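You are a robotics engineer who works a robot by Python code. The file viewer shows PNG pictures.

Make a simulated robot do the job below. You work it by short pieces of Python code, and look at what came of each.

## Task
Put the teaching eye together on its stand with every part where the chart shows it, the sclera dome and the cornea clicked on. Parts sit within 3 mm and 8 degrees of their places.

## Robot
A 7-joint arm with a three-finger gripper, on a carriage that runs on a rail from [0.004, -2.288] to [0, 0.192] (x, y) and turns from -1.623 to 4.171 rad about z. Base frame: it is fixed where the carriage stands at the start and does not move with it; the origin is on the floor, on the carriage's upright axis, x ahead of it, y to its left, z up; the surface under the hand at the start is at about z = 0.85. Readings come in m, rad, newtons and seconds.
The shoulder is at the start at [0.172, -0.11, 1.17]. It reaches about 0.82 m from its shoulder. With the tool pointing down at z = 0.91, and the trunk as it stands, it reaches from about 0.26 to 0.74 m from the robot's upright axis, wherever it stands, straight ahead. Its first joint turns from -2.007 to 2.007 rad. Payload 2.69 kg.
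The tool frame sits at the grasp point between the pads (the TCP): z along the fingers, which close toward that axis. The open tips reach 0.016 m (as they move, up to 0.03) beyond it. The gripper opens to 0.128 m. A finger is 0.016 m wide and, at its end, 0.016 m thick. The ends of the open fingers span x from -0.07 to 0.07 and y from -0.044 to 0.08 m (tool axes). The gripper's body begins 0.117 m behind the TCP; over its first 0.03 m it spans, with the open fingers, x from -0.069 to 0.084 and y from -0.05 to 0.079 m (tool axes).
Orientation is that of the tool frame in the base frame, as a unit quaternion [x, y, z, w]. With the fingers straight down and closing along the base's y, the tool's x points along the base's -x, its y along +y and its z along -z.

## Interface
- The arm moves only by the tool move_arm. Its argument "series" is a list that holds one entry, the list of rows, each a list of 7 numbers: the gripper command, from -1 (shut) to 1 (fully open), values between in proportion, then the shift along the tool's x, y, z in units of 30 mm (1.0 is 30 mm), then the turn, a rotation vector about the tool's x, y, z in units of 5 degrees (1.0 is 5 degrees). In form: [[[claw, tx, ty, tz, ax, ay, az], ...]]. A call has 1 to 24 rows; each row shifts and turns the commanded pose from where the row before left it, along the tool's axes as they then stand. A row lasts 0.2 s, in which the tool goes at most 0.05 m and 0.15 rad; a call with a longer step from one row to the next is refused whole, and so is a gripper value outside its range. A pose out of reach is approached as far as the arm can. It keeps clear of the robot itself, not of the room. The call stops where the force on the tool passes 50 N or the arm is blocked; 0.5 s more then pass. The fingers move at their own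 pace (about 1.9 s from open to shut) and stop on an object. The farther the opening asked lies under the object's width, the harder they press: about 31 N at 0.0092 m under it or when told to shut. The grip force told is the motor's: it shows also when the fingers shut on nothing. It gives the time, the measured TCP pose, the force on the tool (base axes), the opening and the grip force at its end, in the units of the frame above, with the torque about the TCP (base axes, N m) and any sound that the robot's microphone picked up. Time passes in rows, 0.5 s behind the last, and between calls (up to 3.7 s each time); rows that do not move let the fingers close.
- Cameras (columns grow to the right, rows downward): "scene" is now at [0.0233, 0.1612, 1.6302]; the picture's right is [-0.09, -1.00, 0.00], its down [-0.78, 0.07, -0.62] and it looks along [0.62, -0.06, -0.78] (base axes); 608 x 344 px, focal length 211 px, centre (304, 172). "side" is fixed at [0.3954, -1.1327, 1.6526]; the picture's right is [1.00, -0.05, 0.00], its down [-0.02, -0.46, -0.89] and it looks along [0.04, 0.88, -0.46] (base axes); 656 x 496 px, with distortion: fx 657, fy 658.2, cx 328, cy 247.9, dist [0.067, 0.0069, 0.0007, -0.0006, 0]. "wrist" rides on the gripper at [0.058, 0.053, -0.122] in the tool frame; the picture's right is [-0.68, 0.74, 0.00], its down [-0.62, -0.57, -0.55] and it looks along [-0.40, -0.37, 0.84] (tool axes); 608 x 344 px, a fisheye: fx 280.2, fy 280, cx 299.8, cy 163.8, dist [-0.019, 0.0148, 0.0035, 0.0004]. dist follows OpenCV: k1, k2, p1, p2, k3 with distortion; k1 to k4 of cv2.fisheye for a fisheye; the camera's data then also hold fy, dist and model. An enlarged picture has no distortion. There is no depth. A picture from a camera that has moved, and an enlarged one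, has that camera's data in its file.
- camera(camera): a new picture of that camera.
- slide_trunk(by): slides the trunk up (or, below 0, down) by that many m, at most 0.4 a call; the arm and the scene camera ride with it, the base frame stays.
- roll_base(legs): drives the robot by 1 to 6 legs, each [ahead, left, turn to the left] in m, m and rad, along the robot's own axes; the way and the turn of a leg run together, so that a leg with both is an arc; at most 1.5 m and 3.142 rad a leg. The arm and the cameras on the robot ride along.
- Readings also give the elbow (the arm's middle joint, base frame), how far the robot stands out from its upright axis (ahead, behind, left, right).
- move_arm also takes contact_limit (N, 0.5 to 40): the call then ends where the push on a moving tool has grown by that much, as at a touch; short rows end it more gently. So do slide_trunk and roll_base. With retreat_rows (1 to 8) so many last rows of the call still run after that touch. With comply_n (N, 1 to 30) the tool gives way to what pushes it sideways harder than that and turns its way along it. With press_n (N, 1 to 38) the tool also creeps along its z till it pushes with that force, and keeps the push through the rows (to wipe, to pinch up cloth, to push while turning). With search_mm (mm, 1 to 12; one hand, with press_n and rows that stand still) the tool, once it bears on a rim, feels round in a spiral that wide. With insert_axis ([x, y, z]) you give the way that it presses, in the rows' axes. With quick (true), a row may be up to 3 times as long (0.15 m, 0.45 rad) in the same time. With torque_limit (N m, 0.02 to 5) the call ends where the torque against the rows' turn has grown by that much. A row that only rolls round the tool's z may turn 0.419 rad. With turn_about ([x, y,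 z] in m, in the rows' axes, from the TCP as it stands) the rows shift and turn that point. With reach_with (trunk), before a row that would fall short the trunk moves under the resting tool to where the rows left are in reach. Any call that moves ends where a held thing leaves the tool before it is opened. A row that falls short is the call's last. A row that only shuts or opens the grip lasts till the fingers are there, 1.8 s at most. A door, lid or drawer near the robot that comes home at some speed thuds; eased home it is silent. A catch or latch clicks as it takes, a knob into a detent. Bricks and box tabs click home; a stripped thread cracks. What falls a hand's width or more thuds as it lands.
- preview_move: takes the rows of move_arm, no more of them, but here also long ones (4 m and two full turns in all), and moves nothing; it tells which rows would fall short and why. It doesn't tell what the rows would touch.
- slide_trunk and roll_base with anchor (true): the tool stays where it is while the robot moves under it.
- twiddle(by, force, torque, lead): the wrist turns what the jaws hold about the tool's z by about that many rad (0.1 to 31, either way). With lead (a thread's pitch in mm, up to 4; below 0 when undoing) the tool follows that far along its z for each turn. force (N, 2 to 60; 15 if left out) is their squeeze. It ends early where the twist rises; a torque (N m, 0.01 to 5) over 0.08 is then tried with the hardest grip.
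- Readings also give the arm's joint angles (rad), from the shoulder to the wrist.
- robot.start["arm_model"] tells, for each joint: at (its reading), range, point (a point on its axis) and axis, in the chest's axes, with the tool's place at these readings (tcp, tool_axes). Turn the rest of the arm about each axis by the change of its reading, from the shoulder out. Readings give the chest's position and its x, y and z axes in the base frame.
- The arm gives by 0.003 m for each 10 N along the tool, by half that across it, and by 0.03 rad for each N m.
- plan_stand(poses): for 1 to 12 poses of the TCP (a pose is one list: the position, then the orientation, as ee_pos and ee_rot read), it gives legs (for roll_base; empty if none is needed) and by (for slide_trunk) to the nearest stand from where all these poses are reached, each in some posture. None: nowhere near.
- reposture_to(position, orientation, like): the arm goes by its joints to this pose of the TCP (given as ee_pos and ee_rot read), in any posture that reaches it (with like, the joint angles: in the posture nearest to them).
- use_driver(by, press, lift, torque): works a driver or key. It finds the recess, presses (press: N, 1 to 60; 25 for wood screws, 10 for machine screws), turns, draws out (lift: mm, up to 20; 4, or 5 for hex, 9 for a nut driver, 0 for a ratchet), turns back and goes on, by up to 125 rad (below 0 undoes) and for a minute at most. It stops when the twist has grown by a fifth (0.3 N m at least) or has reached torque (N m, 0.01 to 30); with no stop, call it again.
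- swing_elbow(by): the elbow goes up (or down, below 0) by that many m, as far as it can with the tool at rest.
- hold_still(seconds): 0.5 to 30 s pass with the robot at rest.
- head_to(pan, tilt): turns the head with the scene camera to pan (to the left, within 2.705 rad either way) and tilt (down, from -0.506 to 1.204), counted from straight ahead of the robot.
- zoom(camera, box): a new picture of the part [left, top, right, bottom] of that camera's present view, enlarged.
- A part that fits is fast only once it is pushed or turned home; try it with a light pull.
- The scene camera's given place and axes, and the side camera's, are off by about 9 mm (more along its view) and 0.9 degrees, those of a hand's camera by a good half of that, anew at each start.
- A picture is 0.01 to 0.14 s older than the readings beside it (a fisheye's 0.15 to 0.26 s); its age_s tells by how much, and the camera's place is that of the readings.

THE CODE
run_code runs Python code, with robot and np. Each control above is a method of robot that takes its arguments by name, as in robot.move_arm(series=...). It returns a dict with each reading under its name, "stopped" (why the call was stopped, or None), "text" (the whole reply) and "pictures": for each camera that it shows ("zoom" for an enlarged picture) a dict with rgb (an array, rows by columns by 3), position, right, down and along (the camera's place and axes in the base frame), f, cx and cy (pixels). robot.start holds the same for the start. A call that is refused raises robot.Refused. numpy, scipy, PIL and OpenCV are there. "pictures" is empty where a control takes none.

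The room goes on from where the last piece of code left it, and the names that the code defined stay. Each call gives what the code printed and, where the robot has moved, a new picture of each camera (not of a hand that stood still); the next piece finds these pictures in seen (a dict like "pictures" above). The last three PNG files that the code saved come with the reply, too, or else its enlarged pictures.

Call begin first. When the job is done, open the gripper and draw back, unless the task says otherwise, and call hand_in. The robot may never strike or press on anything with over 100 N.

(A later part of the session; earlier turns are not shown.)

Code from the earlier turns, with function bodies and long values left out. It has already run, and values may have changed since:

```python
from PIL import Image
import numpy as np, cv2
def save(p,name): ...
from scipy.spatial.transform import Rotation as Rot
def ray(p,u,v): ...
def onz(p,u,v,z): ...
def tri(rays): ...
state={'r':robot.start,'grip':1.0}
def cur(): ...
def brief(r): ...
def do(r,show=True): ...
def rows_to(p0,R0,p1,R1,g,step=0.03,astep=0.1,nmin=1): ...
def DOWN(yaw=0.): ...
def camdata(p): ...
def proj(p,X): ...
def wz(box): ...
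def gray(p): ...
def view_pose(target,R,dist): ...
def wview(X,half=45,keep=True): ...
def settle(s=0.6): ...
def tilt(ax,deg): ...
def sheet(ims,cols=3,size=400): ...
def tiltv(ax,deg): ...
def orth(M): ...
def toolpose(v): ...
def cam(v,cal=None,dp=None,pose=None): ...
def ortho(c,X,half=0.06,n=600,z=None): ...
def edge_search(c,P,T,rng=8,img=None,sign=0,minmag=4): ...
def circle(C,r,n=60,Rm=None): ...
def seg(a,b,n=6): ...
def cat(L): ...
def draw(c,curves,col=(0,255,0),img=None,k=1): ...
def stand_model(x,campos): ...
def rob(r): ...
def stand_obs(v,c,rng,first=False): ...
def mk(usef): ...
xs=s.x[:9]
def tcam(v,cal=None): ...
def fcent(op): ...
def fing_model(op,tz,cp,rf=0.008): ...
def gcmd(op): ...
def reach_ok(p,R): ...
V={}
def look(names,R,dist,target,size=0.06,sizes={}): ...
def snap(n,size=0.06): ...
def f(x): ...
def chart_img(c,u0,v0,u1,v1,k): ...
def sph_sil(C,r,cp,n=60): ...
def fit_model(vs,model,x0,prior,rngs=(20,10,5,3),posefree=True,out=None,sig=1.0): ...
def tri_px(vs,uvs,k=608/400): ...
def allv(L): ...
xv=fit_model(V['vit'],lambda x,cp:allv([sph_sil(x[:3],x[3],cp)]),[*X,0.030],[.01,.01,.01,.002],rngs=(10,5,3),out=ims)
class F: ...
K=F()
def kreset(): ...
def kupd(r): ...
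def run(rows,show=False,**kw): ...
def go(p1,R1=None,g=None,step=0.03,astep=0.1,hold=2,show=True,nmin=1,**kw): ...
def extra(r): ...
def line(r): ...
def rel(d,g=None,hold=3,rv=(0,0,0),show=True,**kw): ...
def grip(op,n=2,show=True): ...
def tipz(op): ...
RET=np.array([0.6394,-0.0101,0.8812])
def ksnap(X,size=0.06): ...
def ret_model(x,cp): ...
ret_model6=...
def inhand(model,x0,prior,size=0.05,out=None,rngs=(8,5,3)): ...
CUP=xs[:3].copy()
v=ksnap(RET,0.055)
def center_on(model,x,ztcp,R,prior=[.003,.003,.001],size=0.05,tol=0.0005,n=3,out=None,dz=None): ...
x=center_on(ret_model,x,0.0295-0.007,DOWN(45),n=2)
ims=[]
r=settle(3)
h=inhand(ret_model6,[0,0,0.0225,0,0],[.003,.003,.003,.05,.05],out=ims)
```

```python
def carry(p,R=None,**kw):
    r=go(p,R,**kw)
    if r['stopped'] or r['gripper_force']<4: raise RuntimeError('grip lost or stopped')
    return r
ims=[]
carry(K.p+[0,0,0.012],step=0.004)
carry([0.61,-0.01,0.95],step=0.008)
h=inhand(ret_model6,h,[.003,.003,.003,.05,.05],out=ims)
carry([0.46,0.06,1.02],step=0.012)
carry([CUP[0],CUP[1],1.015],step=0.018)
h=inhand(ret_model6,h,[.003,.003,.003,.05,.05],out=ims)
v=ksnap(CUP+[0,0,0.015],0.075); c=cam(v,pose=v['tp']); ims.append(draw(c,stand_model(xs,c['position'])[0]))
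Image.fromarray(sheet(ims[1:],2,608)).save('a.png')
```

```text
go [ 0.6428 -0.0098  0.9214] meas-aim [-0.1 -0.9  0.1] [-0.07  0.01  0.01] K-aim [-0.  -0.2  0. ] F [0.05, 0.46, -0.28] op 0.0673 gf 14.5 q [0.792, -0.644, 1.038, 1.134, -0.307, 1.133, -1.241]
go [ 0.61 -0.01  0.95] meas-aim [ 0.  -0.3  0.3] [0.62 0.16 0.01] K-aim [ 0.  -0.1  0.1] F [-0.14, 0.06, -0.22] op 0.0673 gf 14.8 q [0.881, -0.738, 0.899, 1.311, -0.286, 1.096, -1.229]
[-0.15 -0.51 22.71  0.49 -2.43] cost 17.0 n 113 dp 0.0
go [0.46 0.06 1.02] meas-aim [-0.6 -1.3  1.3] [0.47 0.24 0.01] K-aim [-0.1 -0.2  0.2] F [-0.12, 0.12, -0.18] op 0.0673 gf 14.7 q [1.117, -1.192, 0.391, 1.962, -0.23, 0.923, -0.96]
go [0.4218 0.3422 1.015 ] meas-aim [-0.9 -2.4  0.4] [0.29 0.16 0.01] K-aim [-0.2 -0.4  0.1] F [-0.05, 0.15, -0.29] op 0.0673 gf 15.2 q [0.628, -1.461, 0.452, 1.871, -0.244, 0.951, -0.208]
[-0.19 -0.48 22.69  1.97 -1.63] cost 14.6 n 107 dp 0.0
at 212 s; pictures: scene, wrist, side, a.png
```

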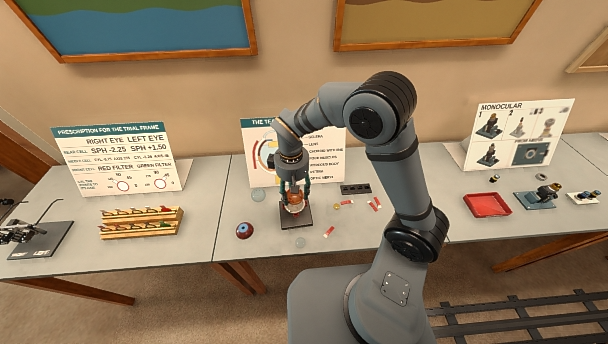

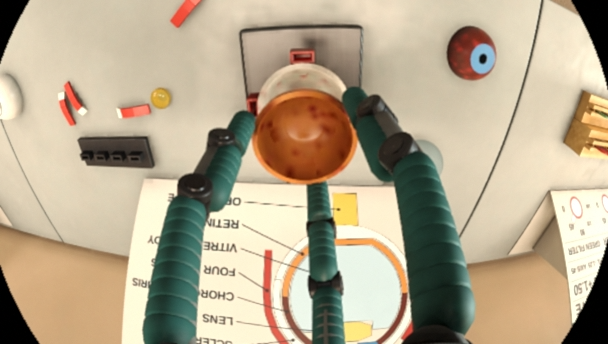

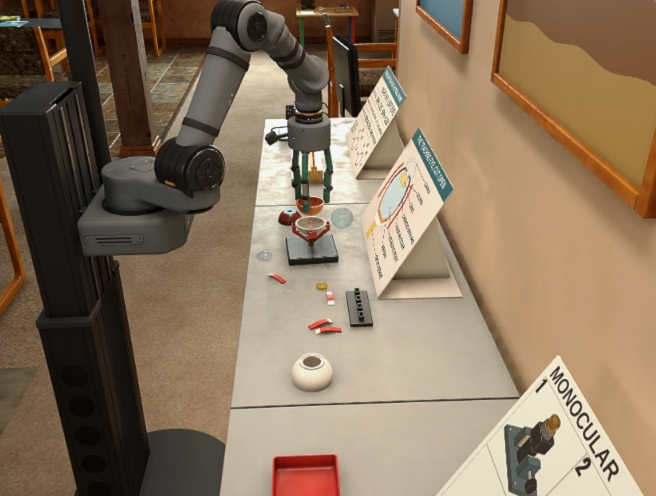

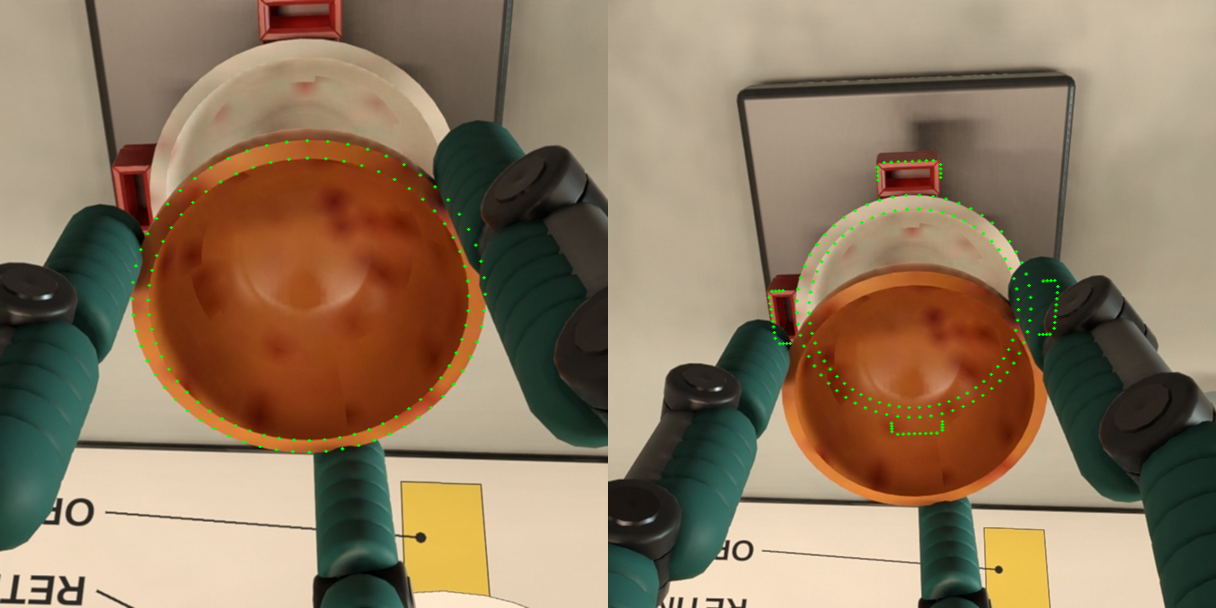

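```python
def occl(P,cp,spheres=(),op=None):
    """True where the line from P to the camera is free of the fingers and of the spheres"""
    ok=np.ones(len(P),bool); d=cp-P; L=np.linalg.norm(d,axis=1); d=d/L[:,None]
    for C,r in spheres:
        t=np.clip(((C-P)*d).sum(1),0,L); ok&=np.linalg.norm(P+t[:,None]*d-C,axis=1)>r
    op=state['r']['opening'] if op is None else op
    for c0 in fcent(op):
        e=c0/np.linalg.norm(c0)
        for zz in np.arange(tipz(op)-0.006,-0.06,-0.004):
            big=zz<0.006
            C=K.p+K.R.apply(c0+[0,0,zz]+(e*0.005 if big else 0)); r=0.016 if big else 0.0102
            t=np.clip(((C-P)*d).sum(1),0,L); ok&=np.linalg.norm(P+t[:,None]*d-C,axis=1)>r
    return ok
def loc_stand(spheres=(),out=None,inner=True,rngs=(10,5,3),x0=None,rim=True):
    v=ksnap(CUP,0.06)
    def model(x,cp):
        y=xs.copy();y[:3]=x[:3];y[5]=x[3]
        P,T,vis=stand_model(y,cp)
        vis=np.ones(len(P),bool)
        if not inner: vis[60:120]=False
        if not rim: vis[:120]=False
        # socket edges: keep silhouettes only
        vis[120:]=stand_model(y,cp)[2][120:]
        return P,T,vis&occl(P,cp,spheres)
    x=fit_model([v],model,[*(CUP if x0 is None else x0[:3]),xs[5]],[.002,.002,.0007,.003],rngs=rngs,posefree=False,out=out)
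    return x[:3]
ims=[]
carry([CUP[0],CUP[1],0.992],step=0.006,hold=3)
hw=lambda:K.p+K.R.apply(h[:3])
s1=loc_stand([(hw(),0.0352)],ims); print('held - cup',(hw()-s1)*1000)
carry(K.p+[*(s1-hw())[:2],-0.014],step=0.004,hold=3)
s1=loc_stand([(hw(),0.0352)],ims); print('held - cup',(hw()-s1)*1000)
Image.fromarray(sheet(ims,2,608)).save('a.png')
```

```text
go [0.4218 0.3422 0.992 ] meas-aim [-0.5 -2.   1.4] [0.03 0.04 0.11] K-aim [-0.1 -0.3  0.2] F [-0.24, 0.12, -0.36] op 0.0673 gf 14.6 q [0.642, -1.475, 0.504, 1.895, -0.218, 0.862, -0.182]
[422.3  343.17 936.24  75.03] cost 7.0 n 48 dp 0.0
held - cup [-0.1065 -1.4514 33.3012]
go [0.4218 0.3433 0.9782] meas-aim [0.2 1.7 0.1] [0.02 0.04 0.09] K-aim [0.  0.3 0. ] F [-0.32, -0.03, -0.19] op 0.0673 gf 14.2 q [0.644, -1.482, 0.541, 1.897, -0.204, 0.813, -0.164]
[421.84 341.91 936.1   74.96] cost 7.6 n 46 dp 0.0
held - cup [ 0.4776  1.5457 19.4548]
at 215 s; pictures: scene, wrist, side, a.png
```

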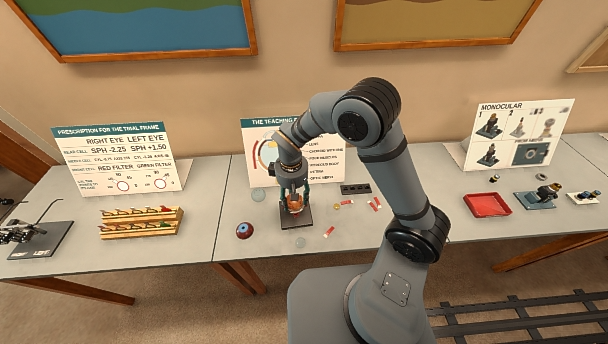

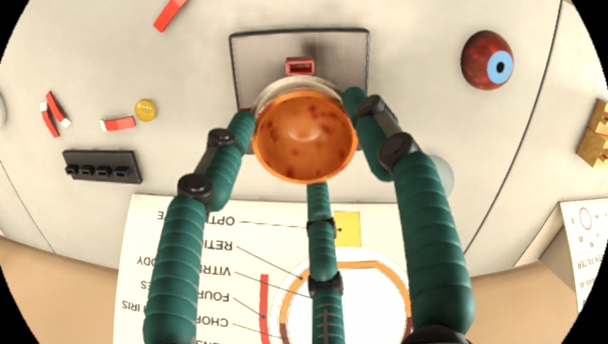

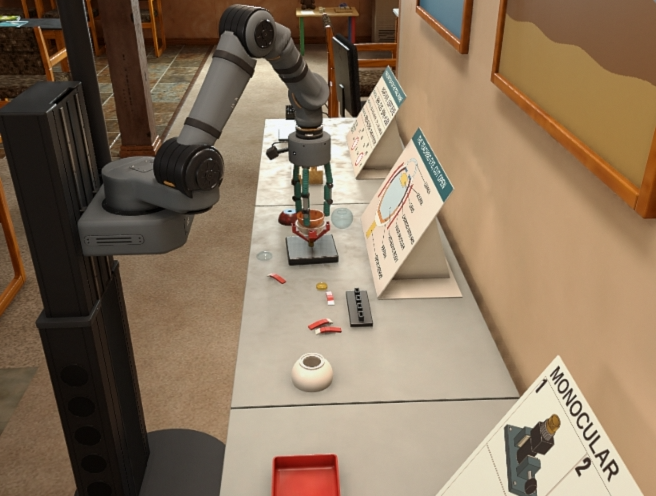

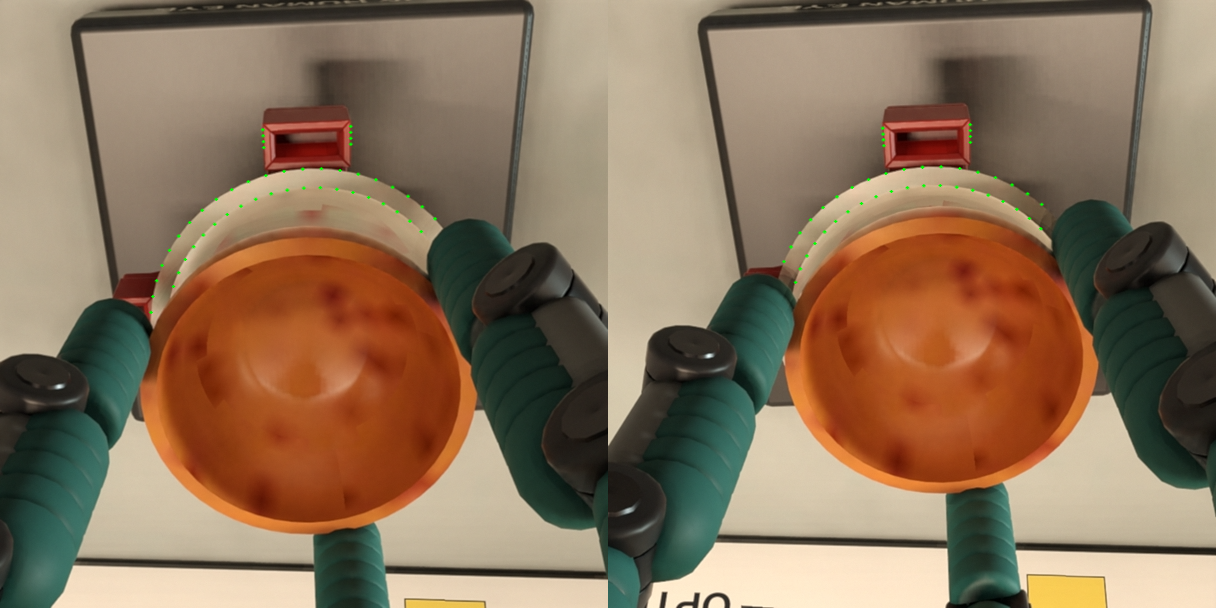

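```python
ims=[]
for dz in (-0.004,-0.003,0):
    e=(s1-hw())[:2]
    carry(K.p+[*(0.7*e),dz],step=0.002,hold=3,show=False); line(state['r'])
    s1=loc_stand([(hw(),0.0352)],ims); print('held - cup',(hw()-s1)*1000)
r=rel([0,0,-0.005],step=0.0007,contact_limit=2.0,hold=0)
r=settle(); line(r)
s1=loc_stand([(hw(),0.0352)],ims)
h2=inhand(ret_model6,h,[.003,.003,.003,.05,.05],out=ims); print('held - cup',(K.p+K.R.apply(h2[:3])-s1)*1000)
Image.fromarray(sheet(ims[-2:],2,608)).save('a.png')
```

```text
[0.4217, 0.3421, 0.9747] K [0.4216 0.3424 0.9743] F [-0.28, 0.29, 0.09] T [-0.05, -0.01, 0.04] op 0.0673 gf 14.3
[421.94 342.31 935.73  74.97] cost 5.2 n 43 dp 0.0
held - cup [ 0.0654  0.0045 15.8973]
[0.4219, 0.3428, 0.9729] K [0.4216 0.3425 0.9716] F [-0.05, -0.07, 0.2] T [-0.03, 0.01, 0.02] op 0.0673 gf 14.5
[421.72 342.37 935.97  75.34] cost 3.0 n 43 dp 0.0
held - cup [ 0.3021 -0.0038 12.9265]
[0.4219, 0.3429, 0.973] K [0.4214 0.3425 0.9716] F [0.27, -0.3, -0.21] T [-0.02, -0.01, 0.05] op 0.0673 gf 14.2
[421.46 342.34 935.92  75.46] cost 3.3 n 43 dp 0.0
held - cup [ 0.3568  0.0294 12.9715]
[0.4217, 0.3421, 0.967] K [0.4214 0.3424 0.9667] F [0.3, -0.4, -0.2] T [-0.02, 0.04, -0.01] op 0.0673 gf 15.2
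[0.4218, 0.3421, 0.9671] K [0.4214 0.3424 0.9667] F [-0.12, 0.02, -0.37] T [0.02, -0.04, 0.0] op 0.0673 gf 15.5
[422.33 342.27 935.92  75.11] cost 3.7 n 23 dp 0.0
[-0.2  -0.49 22.75  2.23 -2.64] cost 16.0 n 108 dp 0.0
held - cup [-0.4439  0.0357  7.9848]
at 220 s; pictures: scene, wrist, side, a.png
```

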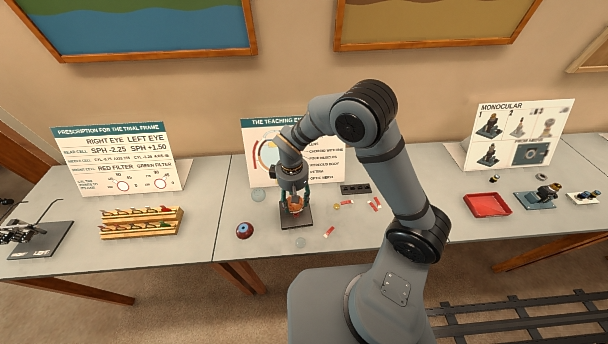

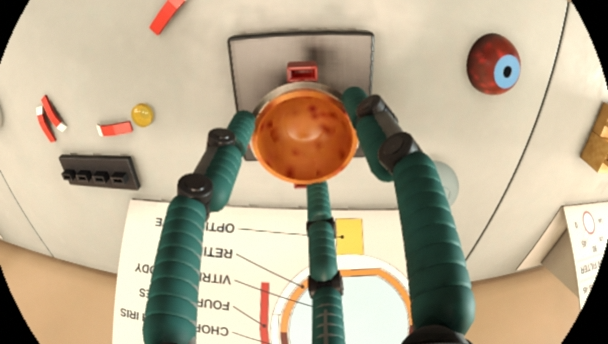

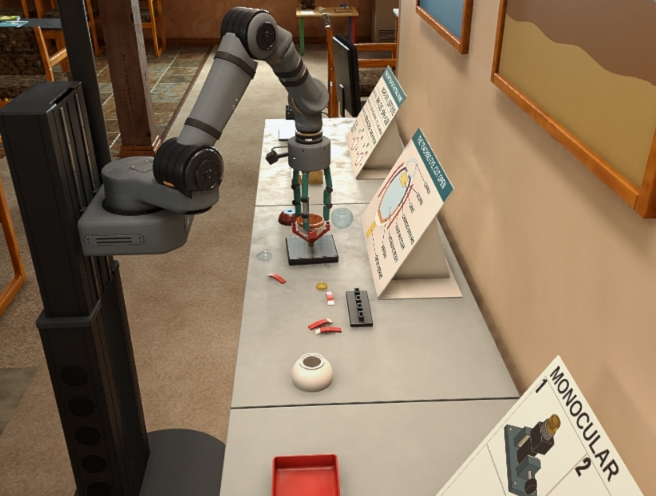

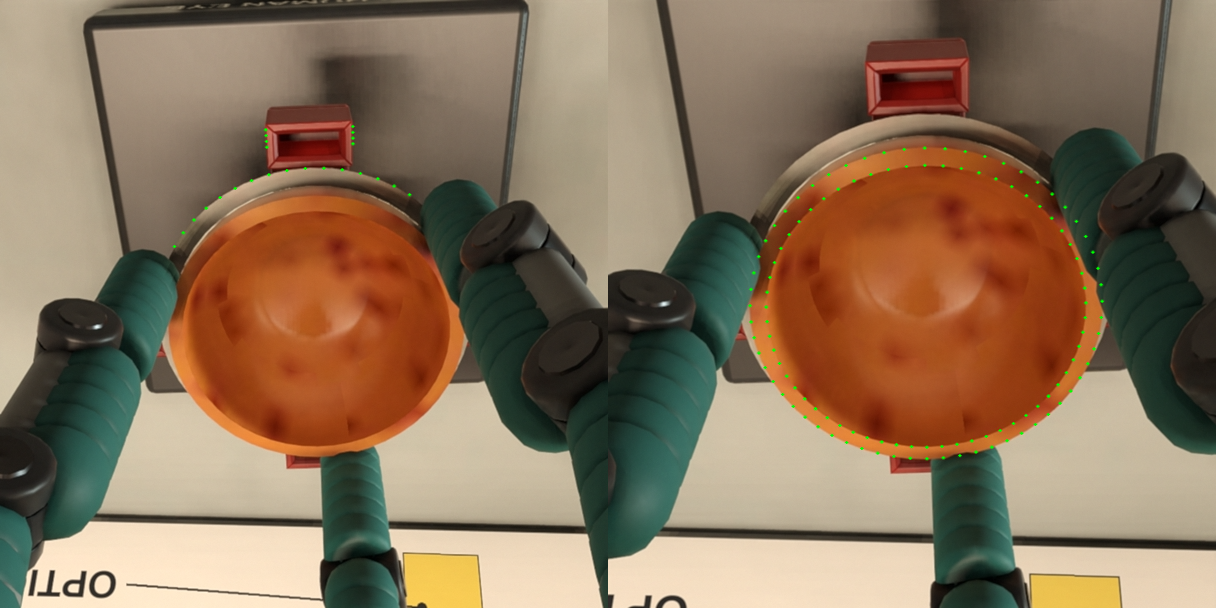

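```python
r=rel([0,0,-0.003],step=0.0004,contact_limit=1.5,hold=0)
r=settle(); line(r)
grip(0.080)
rel([0,0,0.03],step=0.008)
grip(0.11)
ims=[]
v=ksnap(CUP,0.06)
def ret_cup(x,cp):
    Rm=Rot.from_rotvec([x[3],x[4],0]); P,T=cat([circle(x[:3],0.0340,Rm=Rm),circle(x[:3],0.0309,Rm=Rm)]); return P,T,occl(P,cp)
xx=fit_model([v],ret_cup,[*(CUP+[0,0,0.008]),0,0],[.003,.003,.003,.05,.05],rngs=(10,5,3),posefree=False,out=ims)
s1=loc_stand([(xx[:3],0.0352)],ims); print('retina - cup',(xx[:3]-s1)*1000)
zs=robot.zoom(camera='side',box=[270,195,355,260])['pictures']['zoom']
Image.fromarray(sheet(ims+[zs['rgb']],3,520)).save('a.png')
```

```text
t 221.1 pos [0.4203, 0.3425, 0.9671] rv [ 0.24  0.   45.13] F [0.4, -0.4, 0.5] T [-0.02, 0.0, 0.02] open 0.0673 gf 14.8 stop stopped in row 2: the force on the tool changed by as much as was asked; the commanded pose now lies on the row's line, as far along as the tool got
   >> joints allow a turn about the tool's z of: [3.142, -2.793]
   >> stopped in row 2: the force on the tool changed by as much as was asked; the commanded pose now lies on the row's line, as far along as the tool got
[0.4203, 0.3425, 0.9671] K [0.4203 0.3425 0.9671] F [0.4, -0.4, 0.5] T [-0.02, 0.0, 0.02] op 0.0673 gf 14.8
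   >> stopped in row 2: the force on the tool changed by as much as was asked; the commanded pose now lies on the row's line, as far along as the tool got
[0.4203, 0.3425, 0.9671] K [0.4203 0.3425 0.9671] F [0.1, -0.19, 0.29] T [0.0, -0.01, 0.01] op 0.0673 gf 14.3
[0.4203, 0.3425, 0.9671] K [0.4203 0.3425 0.9671] F [-0.06, -0.11, 0.05] T [0.04, -0.01, 0.0] op 0.08 gf 0.0
[0.4206, 0.3429, 0.9979] K [0.4204 0.3426 0.9974] F [-0.26, 0.18, 0.09] T [0.0, 0.03, 0.0] op 0.08 gf 0.1
[0.4206, 0.3428, 0.9979] K [0.4204 0.3426 0.9974] F [0.09, 0.1, 0.03] T [-0.02, 0.0, 0.01] op 0.1102 gf 0.2
[420.94 343.01 944.31   0.98  -1.48] cost 14.5 n 114 dp 0.0
[421.7  342.58 936.14  75.53] cost 2.5 n 65 dp 0.0
retina - cup [-0.7569  0.4256  8.1747]
at 225 s; pictures: scene, wrist, side, a.png
```

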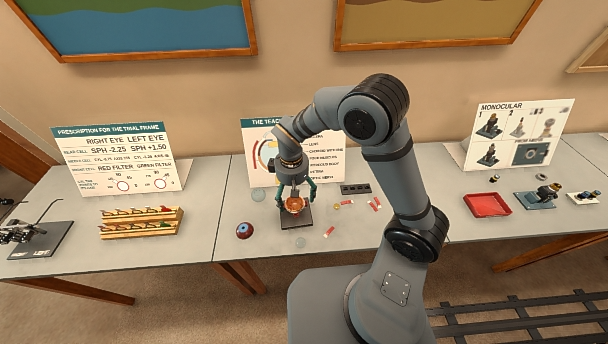

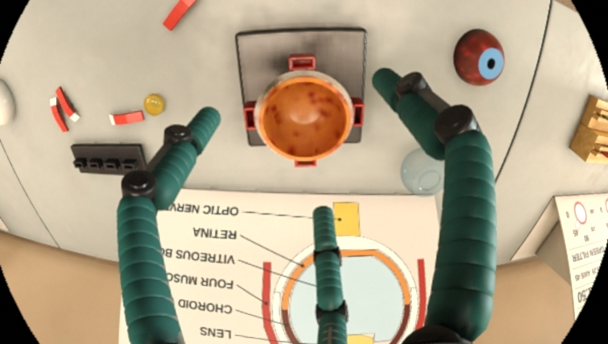

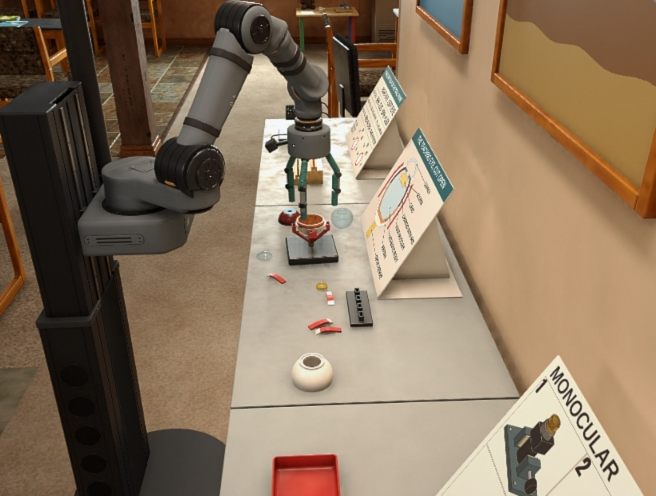

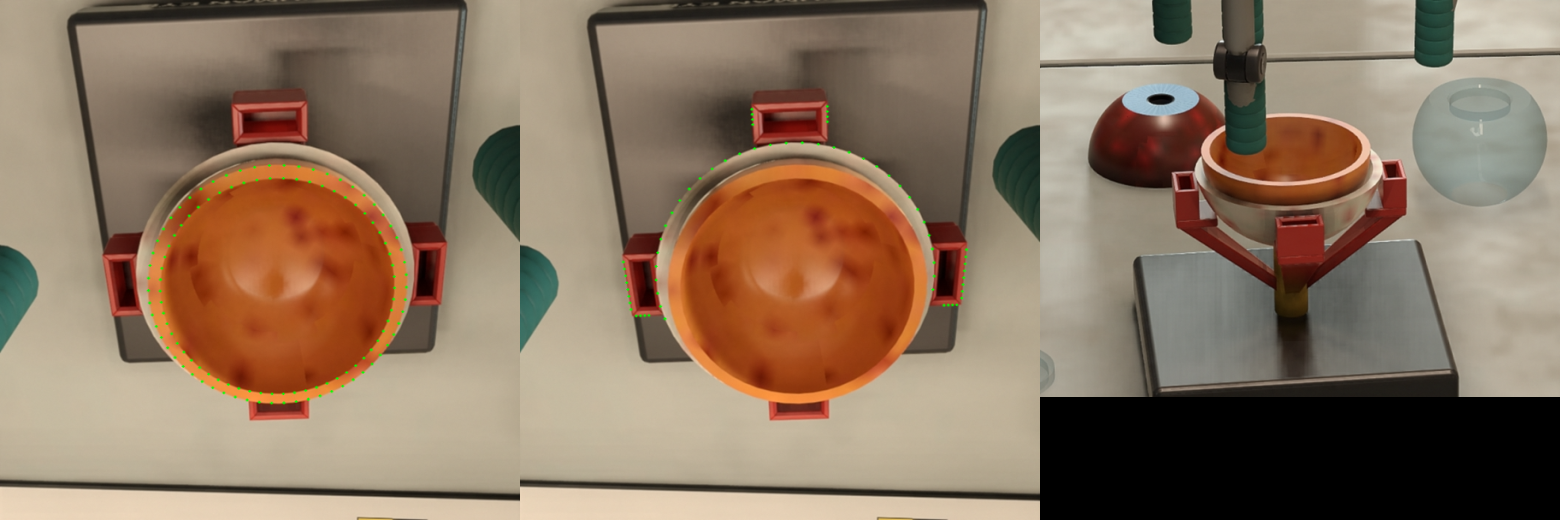

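```python
go([CUP[0],CUP[1],1.03],show=False)
go([0.48,0.47,1.02],DOWN(90),g=gcmd(0.078),show=False)
go([xv[0],xv[1],0.95],DOWN(90),step=0.015)
def vit_model(x,cp):
    P,T=sph_sil(x[:3],0.0300,cp); return P,T,occl(P,cp)&((P-x[:3])[:,2]<0.017)
ims=[]
v=ksnap(xv[:3],0.05)
x=fit_model([v],vit_model,xv[:3],[.003,.003,.001],rngs=(14,7,3),posefree=False,out=ims)
x=center_on(vit_model,x,0.030-0.003,DOWN(90),out=ims)
Image.fromarray(sheet([ims[0],ims[-1]],2,608)).save('a.png')
```

```text
go [0.5092 0.4929 0.95  ] meas-aim [ 0.4  0.1 -1.9] [ 0.    0.   -0.16] K-aim [ 0.1  0.  -0.3] F [0.34, -0.07, -0.06] op 0.0782 gf 0.0 q [0.161, -1.023, 0.897, 1.304, -0.297, 1.101, -1.0]
[509.67 492.42 877.86] cost 1.9 n 60 dp 0.0
[509.27 493.8  876.59] cost 1.7 n 52 dp 0.0
   offset [ -0.44   1.48 -28.39]
[509.19 493.61 876.39] cost 0.7 n 51 dp 0.0
   offset [ -0.33  -0.03 -27.15]
at 233 s; pictures: scene, wrist, side, a.png
```

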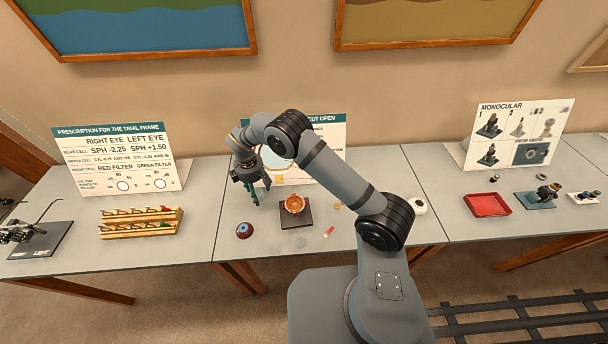

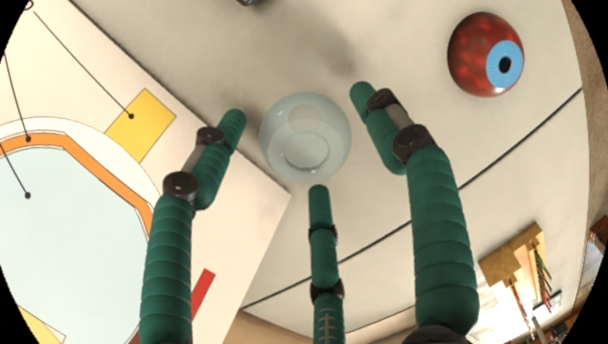

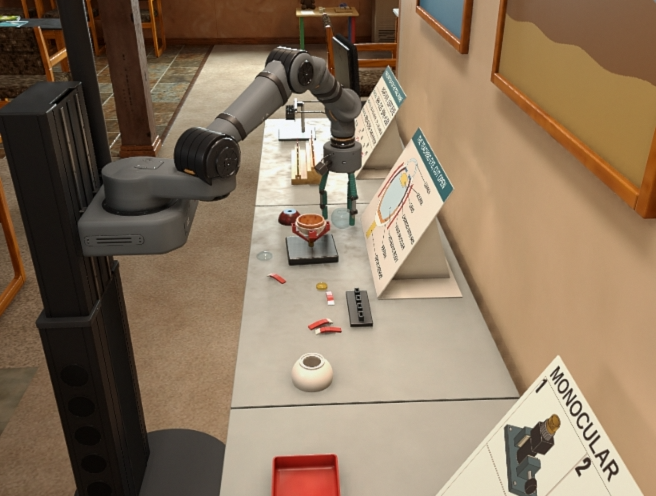

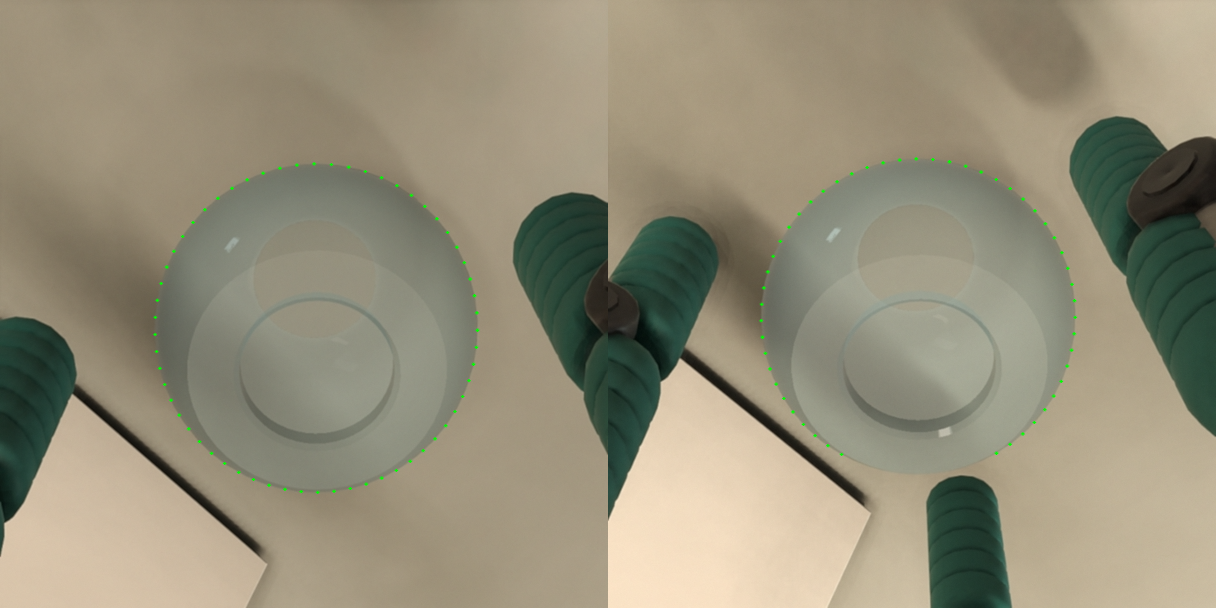

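```python
grip(0.065); grip(0.054,4)
def vit6(x,cp):
    Rm=Rot.from_rotvec([x[3],x[4],0])
    P,T=sph_sil(x[:3],0.0300,cp); vis=(P-x[:3])[:,2]>-0.017
    P2,T2=circle(x[:3]+Rm.apply([0,0,-0.0189]),0.0233,Rm=Rm)
    P,T=np.vstack([P,P2]),np.vstack([T,T2]); vis=np.r_[vis,np.ones(60,bool)]
    return P,T,vis&occl(K.p+K.R.apply(P),K.p+K.R.apply(cp))
ims=[]
h=inhand(vit6,[0,0,0.027,0,0],[.003,.003,.003,.05,.05],out=ims)
for dz in(0.003,0.005): carry(K.p+[0,0,dz],step=0.002)
settle(2); line(state['r'])
h=inhand(vit6,h,[.003,.003,.003,.05,.05],out=ims)
Image.fromarray(sheet(ims,2,608)).save('a.png')
```

```text
[0.5103, 0.4929, 0.9033] K [0.5095 0.4936 0.9035] F [-0.07, -0.05, 0.08] T [0.0, 0.01, 0.01] op 0.0653 gf 0.0
[0.5103, 0.4928, 0.9034] K [0.5095 0.4936 0.9035] F [0.24, -0.09, 0.2] T [0.03, 0.0, 0.03] op 0.0592 gf 13.7
[-0.36  0.18 26.76 -6.95 50.53] cost 19.6 n 79 dp 0.0
go [0.5095 0.4936 0.9065] meas-aim [-0.  -1.3 -0.4] [ 0.    0.   -0.14] K-aim [-0.  -0.2 -0.1] F [0.59, 0.32, -0.69] op 0.0592 gf 14.1 q [0.199, -1.066, 0.998, 1.281, -0.267, 1.007, -0.965]
go [0.5095 0.4934 0.9115] meas-aim [ 0.7 -1.2 -1. ] [ 0.    0.   -0.11] K-aim [ 0.1 -0.2 -0.2] F [0.36, 0.04, -0.85] op 0.0592 gf 13.2 q [0.195, -1.063, 0.988, 1.283, -0.272, 1.019, -0.97]
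[0.5102, 0.4922, 0.9104] K [0.5096 0.4932 0.9113] F [0.11, 0.11, -1.23] T [0.0, -0.01, 0.02] op 0.0592 gf 13.4
[-0.36  0.15 26.77 -8.25 50.84] cost 17.4 n 75 dp 0.0
at 240 s; pictures: scene, wrist, side, a.png
```

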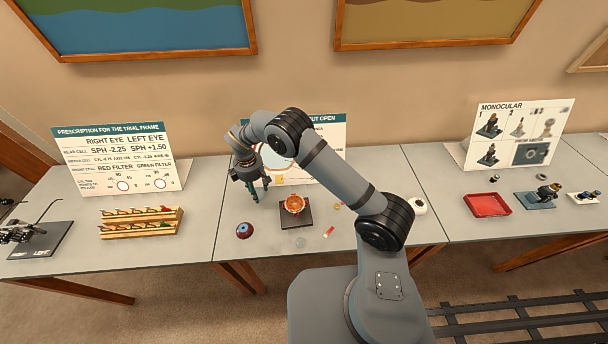

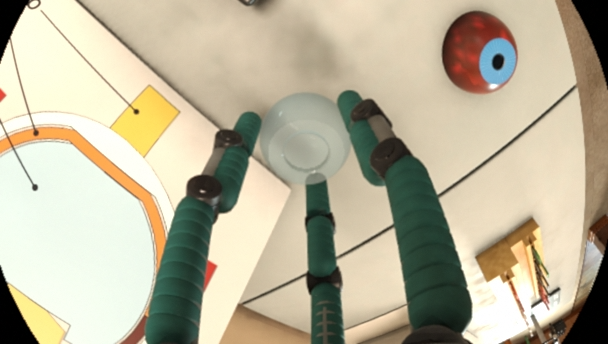

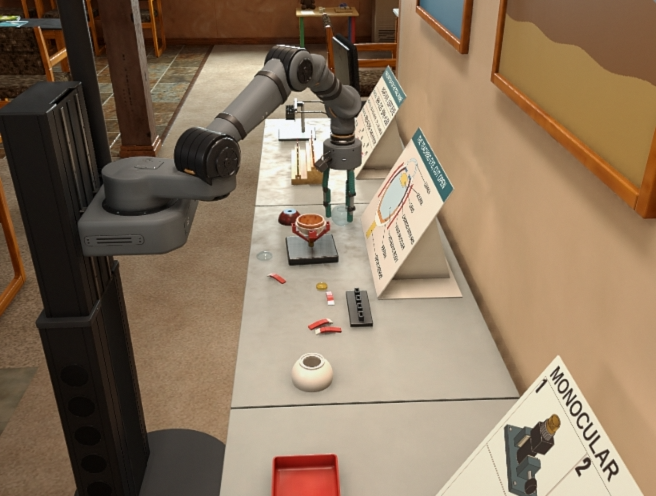

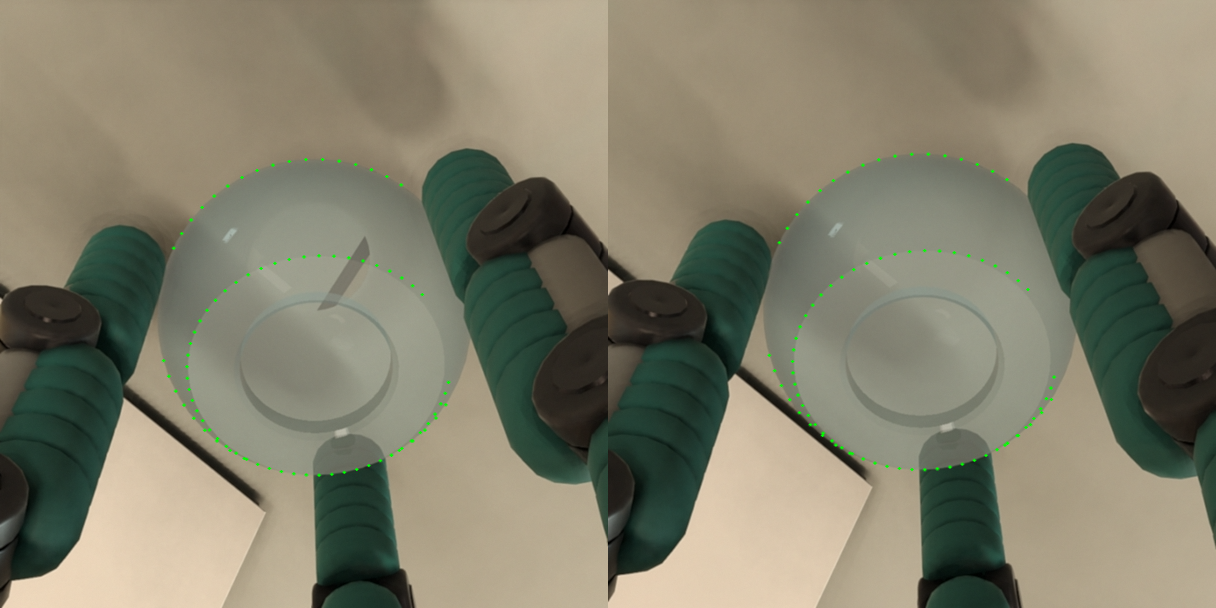

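```python
ims=[]
def vit_full(x,cp):
    P,T=sph_sil(x[:3],x[3],cp); vis=(P-x[:3])[:,2]<0.016
    P2,T2=cat([circle(x[:3]+[0,0,x[4]],x[5]),circle(x[:3]+[0,0,x[4]],x[6])])
    return np.vstack([P,P2]),np.vstack([T,T2]),np.r_[vis,np.ones(120,bool)]
xv2=fit_model(V['vit'],vit_full,[*xv[:3],0.030,0.0189,0.0233,0.0136],[.003,.003,.001,.0002,.002,.002,.002],rngs=(6,4,3),out=ims)
def vit6(x,cp):
    Rm=Rot.from_rotvec([x[3],x[4],0])
    P,T=sph_sil(x[:3],xv2[3],cp); vis=(P-x[:3])[:,2]>-0.016
    P2,T2=cat([circle(x[:3]+Rm.apply([0,0,-xv2[4]]),r_,Rm=Rm) for r_ in xv2[5:7]])
    P,T=np.vstack([P,P2]),np.vstack([T,T2]); vis=np.r_[vis,np.ones(120,bool)]
    return P,T,vis&occl(K.p+K.R.apply(P),K.p+K.R.apply(cp))
h=inhand(vit6,[*h[:3],0,0.02],[.003,.003,.003,.05,.05],out=ims,rngs=(6,4,3))
Image.fromarray(sheet(ims,2,608)).save('a.png')
```

```text
[509.19 492.83 877.44  29.9   18.88  23.32  13.44] cost 28.4 n 377 dp 0.75
[-0.13  0.31 26.32  2.78  3.37] cost 12.3 n 101 dp 0.0
at 240 s; pictures: a.png
```

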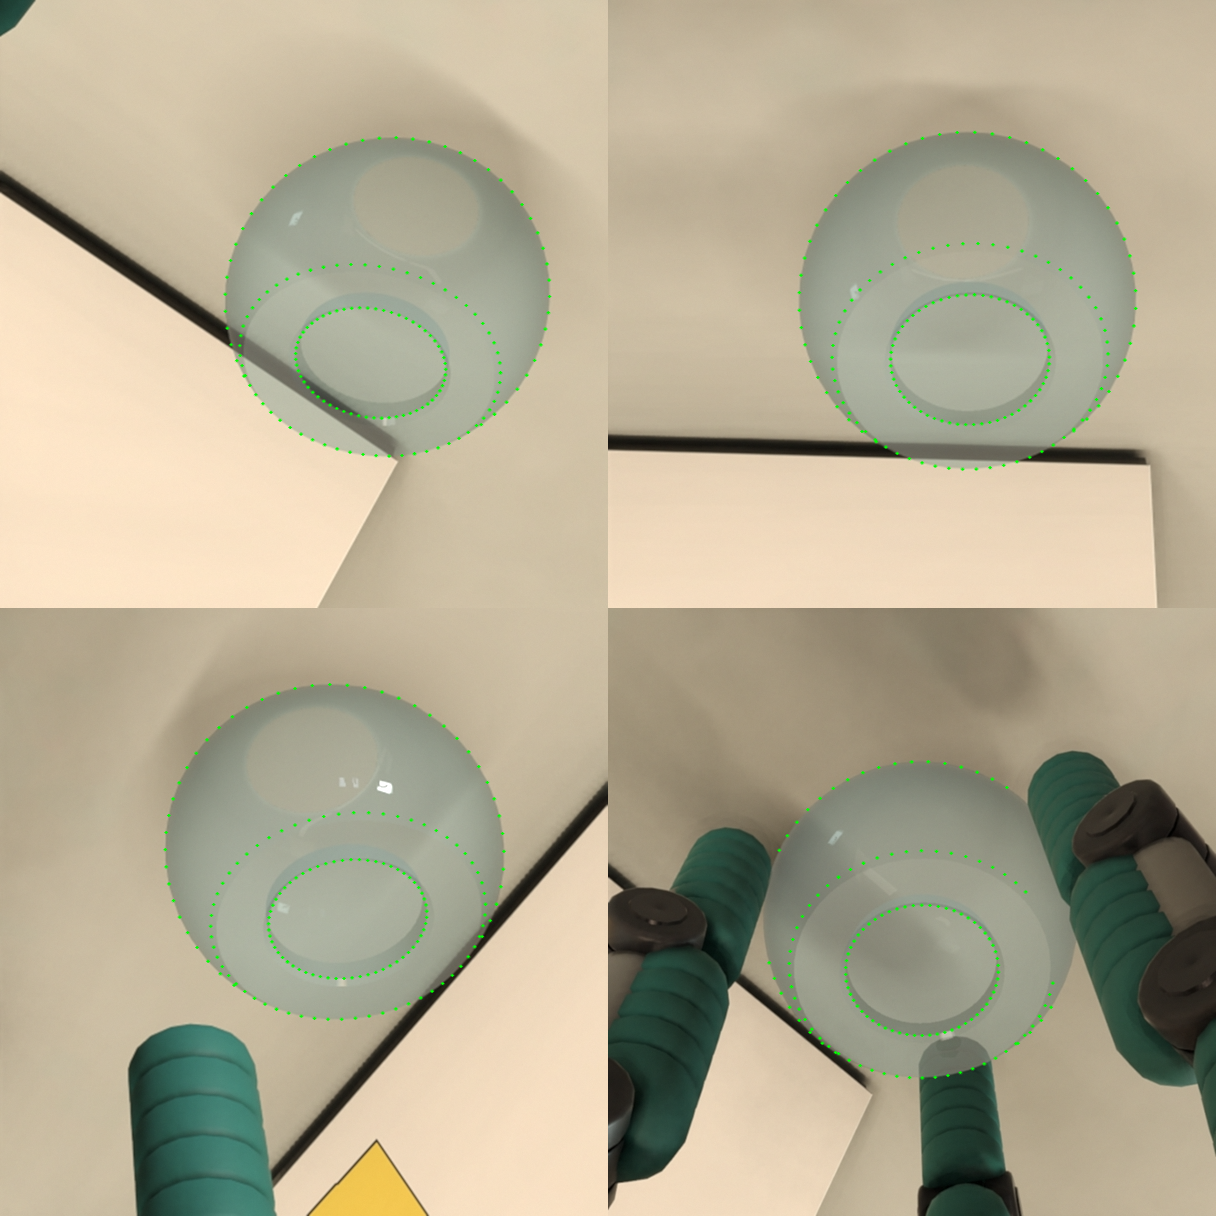

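```python
carry([0.50,0.49,0.97],step=0.008)
carry([0.47,0.44,1.02],step=0.012)
carry([CUP[0]-0.0005,CUP[1],1.02],step=0.012)
carry([CUP[0]-0.0005,CUP[1],0.995],step=0.006,hold=3)
ims=[]
h=inhand(vit6,h,[.003,.003,.003,.05,.05],out=ims,rngs=(6,4,3))
RETC=CUP+[-0.0005,0.0003,0.0082]
def loc_ret(spheres,out=None,x0=None):
    v=ksnap(RETC,0.055)
    def m(x,cp):
        P,T=cat([circle(x[:3],0.0340),circle(x[:3],0.0309)]); return P,T,occl(P,cp,spheres)
    return fit_model([v],m,RETC if x0 is None else x0,[.002,.002,.0006],rngs=(9,5,3),posefree=False,out=out)
s1=loc_ret([(hw(),0.031)],ims); print('held - ret',(hw()-s1)*1000)
s2=loc_stand([(hw(),0.031),(s1,0.0348)],ims); print('held - cup',(hw()-s2)*1000)
Image.fromarray(sheet(ims,3,520)).save('a.png')
```

```text
go [0.5  0.49 0.97] meas-aim [ 0.4  0.2 -1.1] [-0.08  0.08 -0.09] K-aim [ 0.1  0.  -0.2] F [0.35, 0.18, -0.64] op 0.0592 gf 13.6 q [0.185, -1.061, 0.843, 1.323, -0.312, 1.145, -1.0]
go [0.47 0.44 1.02] meas-aim [ 0.7 -0.5 -1.1] [-0.07  0.07 -0.08] K-aim [ 0.1 -0.1 -0.2] F [-0.17, -0.06, -1.02] op 0.0592 gf 13.7 q [0.312, -1.19, 0.623, 1.531, -0.316, 1.159, -1.004]
go [0.4213 0.3422 1.02  ] meas-aim [-0.3  0.7 -1.1] [0.11 0.06 0.02] K-aim [-0.1  0.1 -0.2] F [-0.26, -0.29, -1.19] op 0.0592 gf 13.6 q [0.565, -1.401, 0.419, 1.911, -0.25, 0.948, -0.981]
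go [0.4213 0.3422 0.995 ] meas-aim [-0.3 -0.5 -0.3] [ 0.09 -0.12  0.01] K-aim [-0.1 -0.1 -0. ] F [-0.05, 0.12, -1.27] op 0.0592 gf 13.4 q [0.579, -1.417, 0.473, 1.937, -0.222, 0.853, -0.951]
[ -0.04   0.32  26.12  16.73 -14.32] cost 22.8 n 114 dp 0.0
[421.89 342.98 944.81] cost 5.4 n 37 dp 0.0
held - ret [-0.9417 -0.8398 24.018 ]
[422.79 342.52 936.17  73.52] cost 5.7 n 29 dp 0.0
held - cup [-1.8408 -0.3762 32.6643]
at 248 s; pictures: scene, wrist, side, a.png
```

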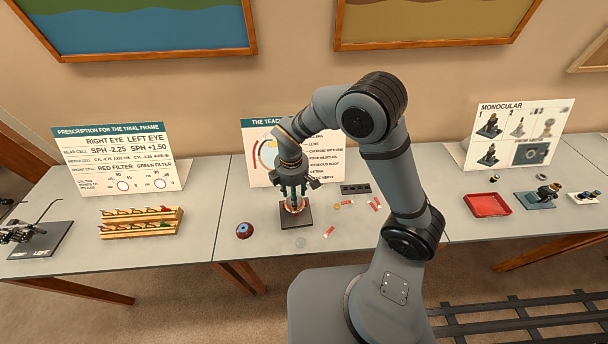

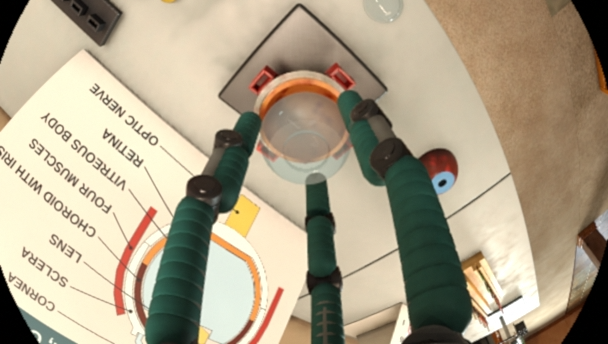

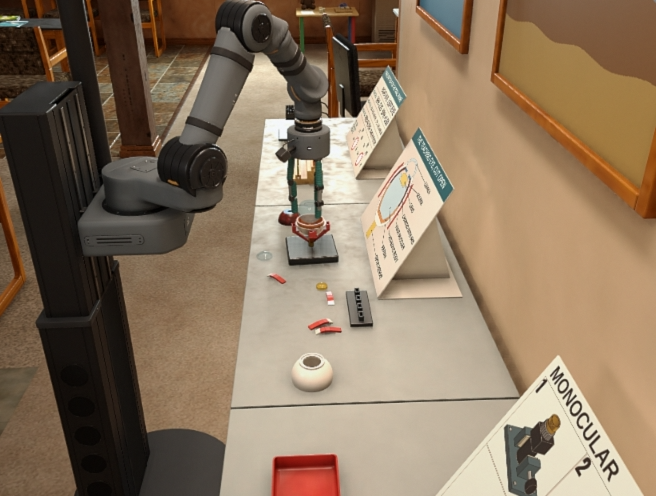

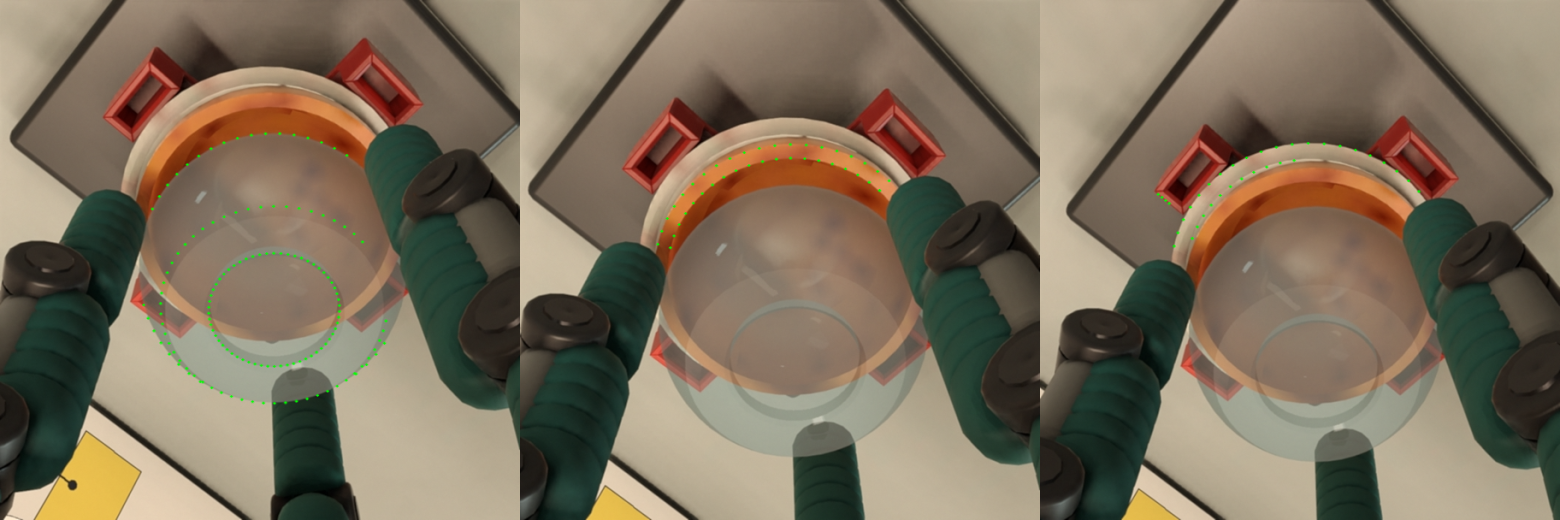

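```python
ims=[]
for dz in (-0.008,-0.006,-0.003,0):
    e=(s1-hw())[:2]
    carry(K.p+[*(0.7*e),dz],step=0.002,hold=3,show=False); line(state['r'])
    s1=loc_ret([],ims); print('held - ret',(hw()-s1)*1000)
e=(s1-hw())[:2]
if np.linalg.norm(e)<0.0008:
    r=rel([0,0,-0.004],step=0.0005,contact_limit=1.5,hold=0,show=False); line(settle())
    s1=loc_ret([],ims); print('held - ret',(hw()-s1)*1000)
Image.fromarray(sheet(ims[-2:],2,608)).save('a.png')
```

```text
[0.4221, 0.3418, 0.9854] K [0.422  0.3425 0.9867] F [0.31, -0.12, -1.19] T [0.0, 0.02, 0.0] op 0.0592 gf 14.4
[421.24 343.43 944.77] cost 11.1 n 78 dp 0.0
held - ret [ 0.3867 -0.8474 15.8059]
[0.4208, 0.3423, 0.9808] K [0.4215 0.343  0.9807] F [0.43, 0.04, -1.12] T [0.0, 0.01, 0.03] op 0.0592 gf 13.5
[421.47 343.06 944.4 ] cost 11.7 n 73 dp 0.0
held - ret [-0.2654 -0.0181 10.1935]
[0.42, 0.3431, 0.9767] K [0.4214 0.343  0.9775] F [0.06, 0.02, -1.65] T [-0.01, 0.02, 0.03] op 0.0592 gf 13.9
[421.23 343.68 944.55] cost 9.5 n 73 dp 0.0
held - ret [-0.1276 -0.6017  6.8725]
[0.4217, 0.3422, 0.9774] K [0.4216 0.3432 0.9775] F [0.13, 0.0, -1.07] T [0.01, -0.01, 0.01] op 0.0592 gf 14.0
[421.57 343.74 944.43] cost 9.7 n 72 dp 0.0
held - ret [-0.3516 -0.4417  6.9698]
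t 255.2 pos [0.421, 0.3427, 0.9749] rv [ 0.    0.   89.84] F [0.6, 0.3, 0.7] T [0.0, 0.04, -0.01] open 0.0592 gf 14.2 stop stopped in row 7: the force on the tool changed by as much as was asked; the commanded pose now lies on the row's line, as far along as the tool got
   >> joints allow a turn about the tool's z of: [4.014, -2.094]
   >> stopped in row 7: the force on the tool changed by as much as was asked; the commanded pose now lies on the row's line, as far along as the tool got
[0.421, 0.3427, 0.9749] K [0.421  0.3427 0.9749] F [-0.19, -0.04, -0.02] T [0.0, 0.0, 0.04] op 0.0592 gf 13.5
[420.81 342.85 944.31] cost 6.9 n 64 dp 0.0
held - ret [-0.1273 -0.117   4.467 ]
at 256 s; pictures: scene, wrist, side, a.png
```

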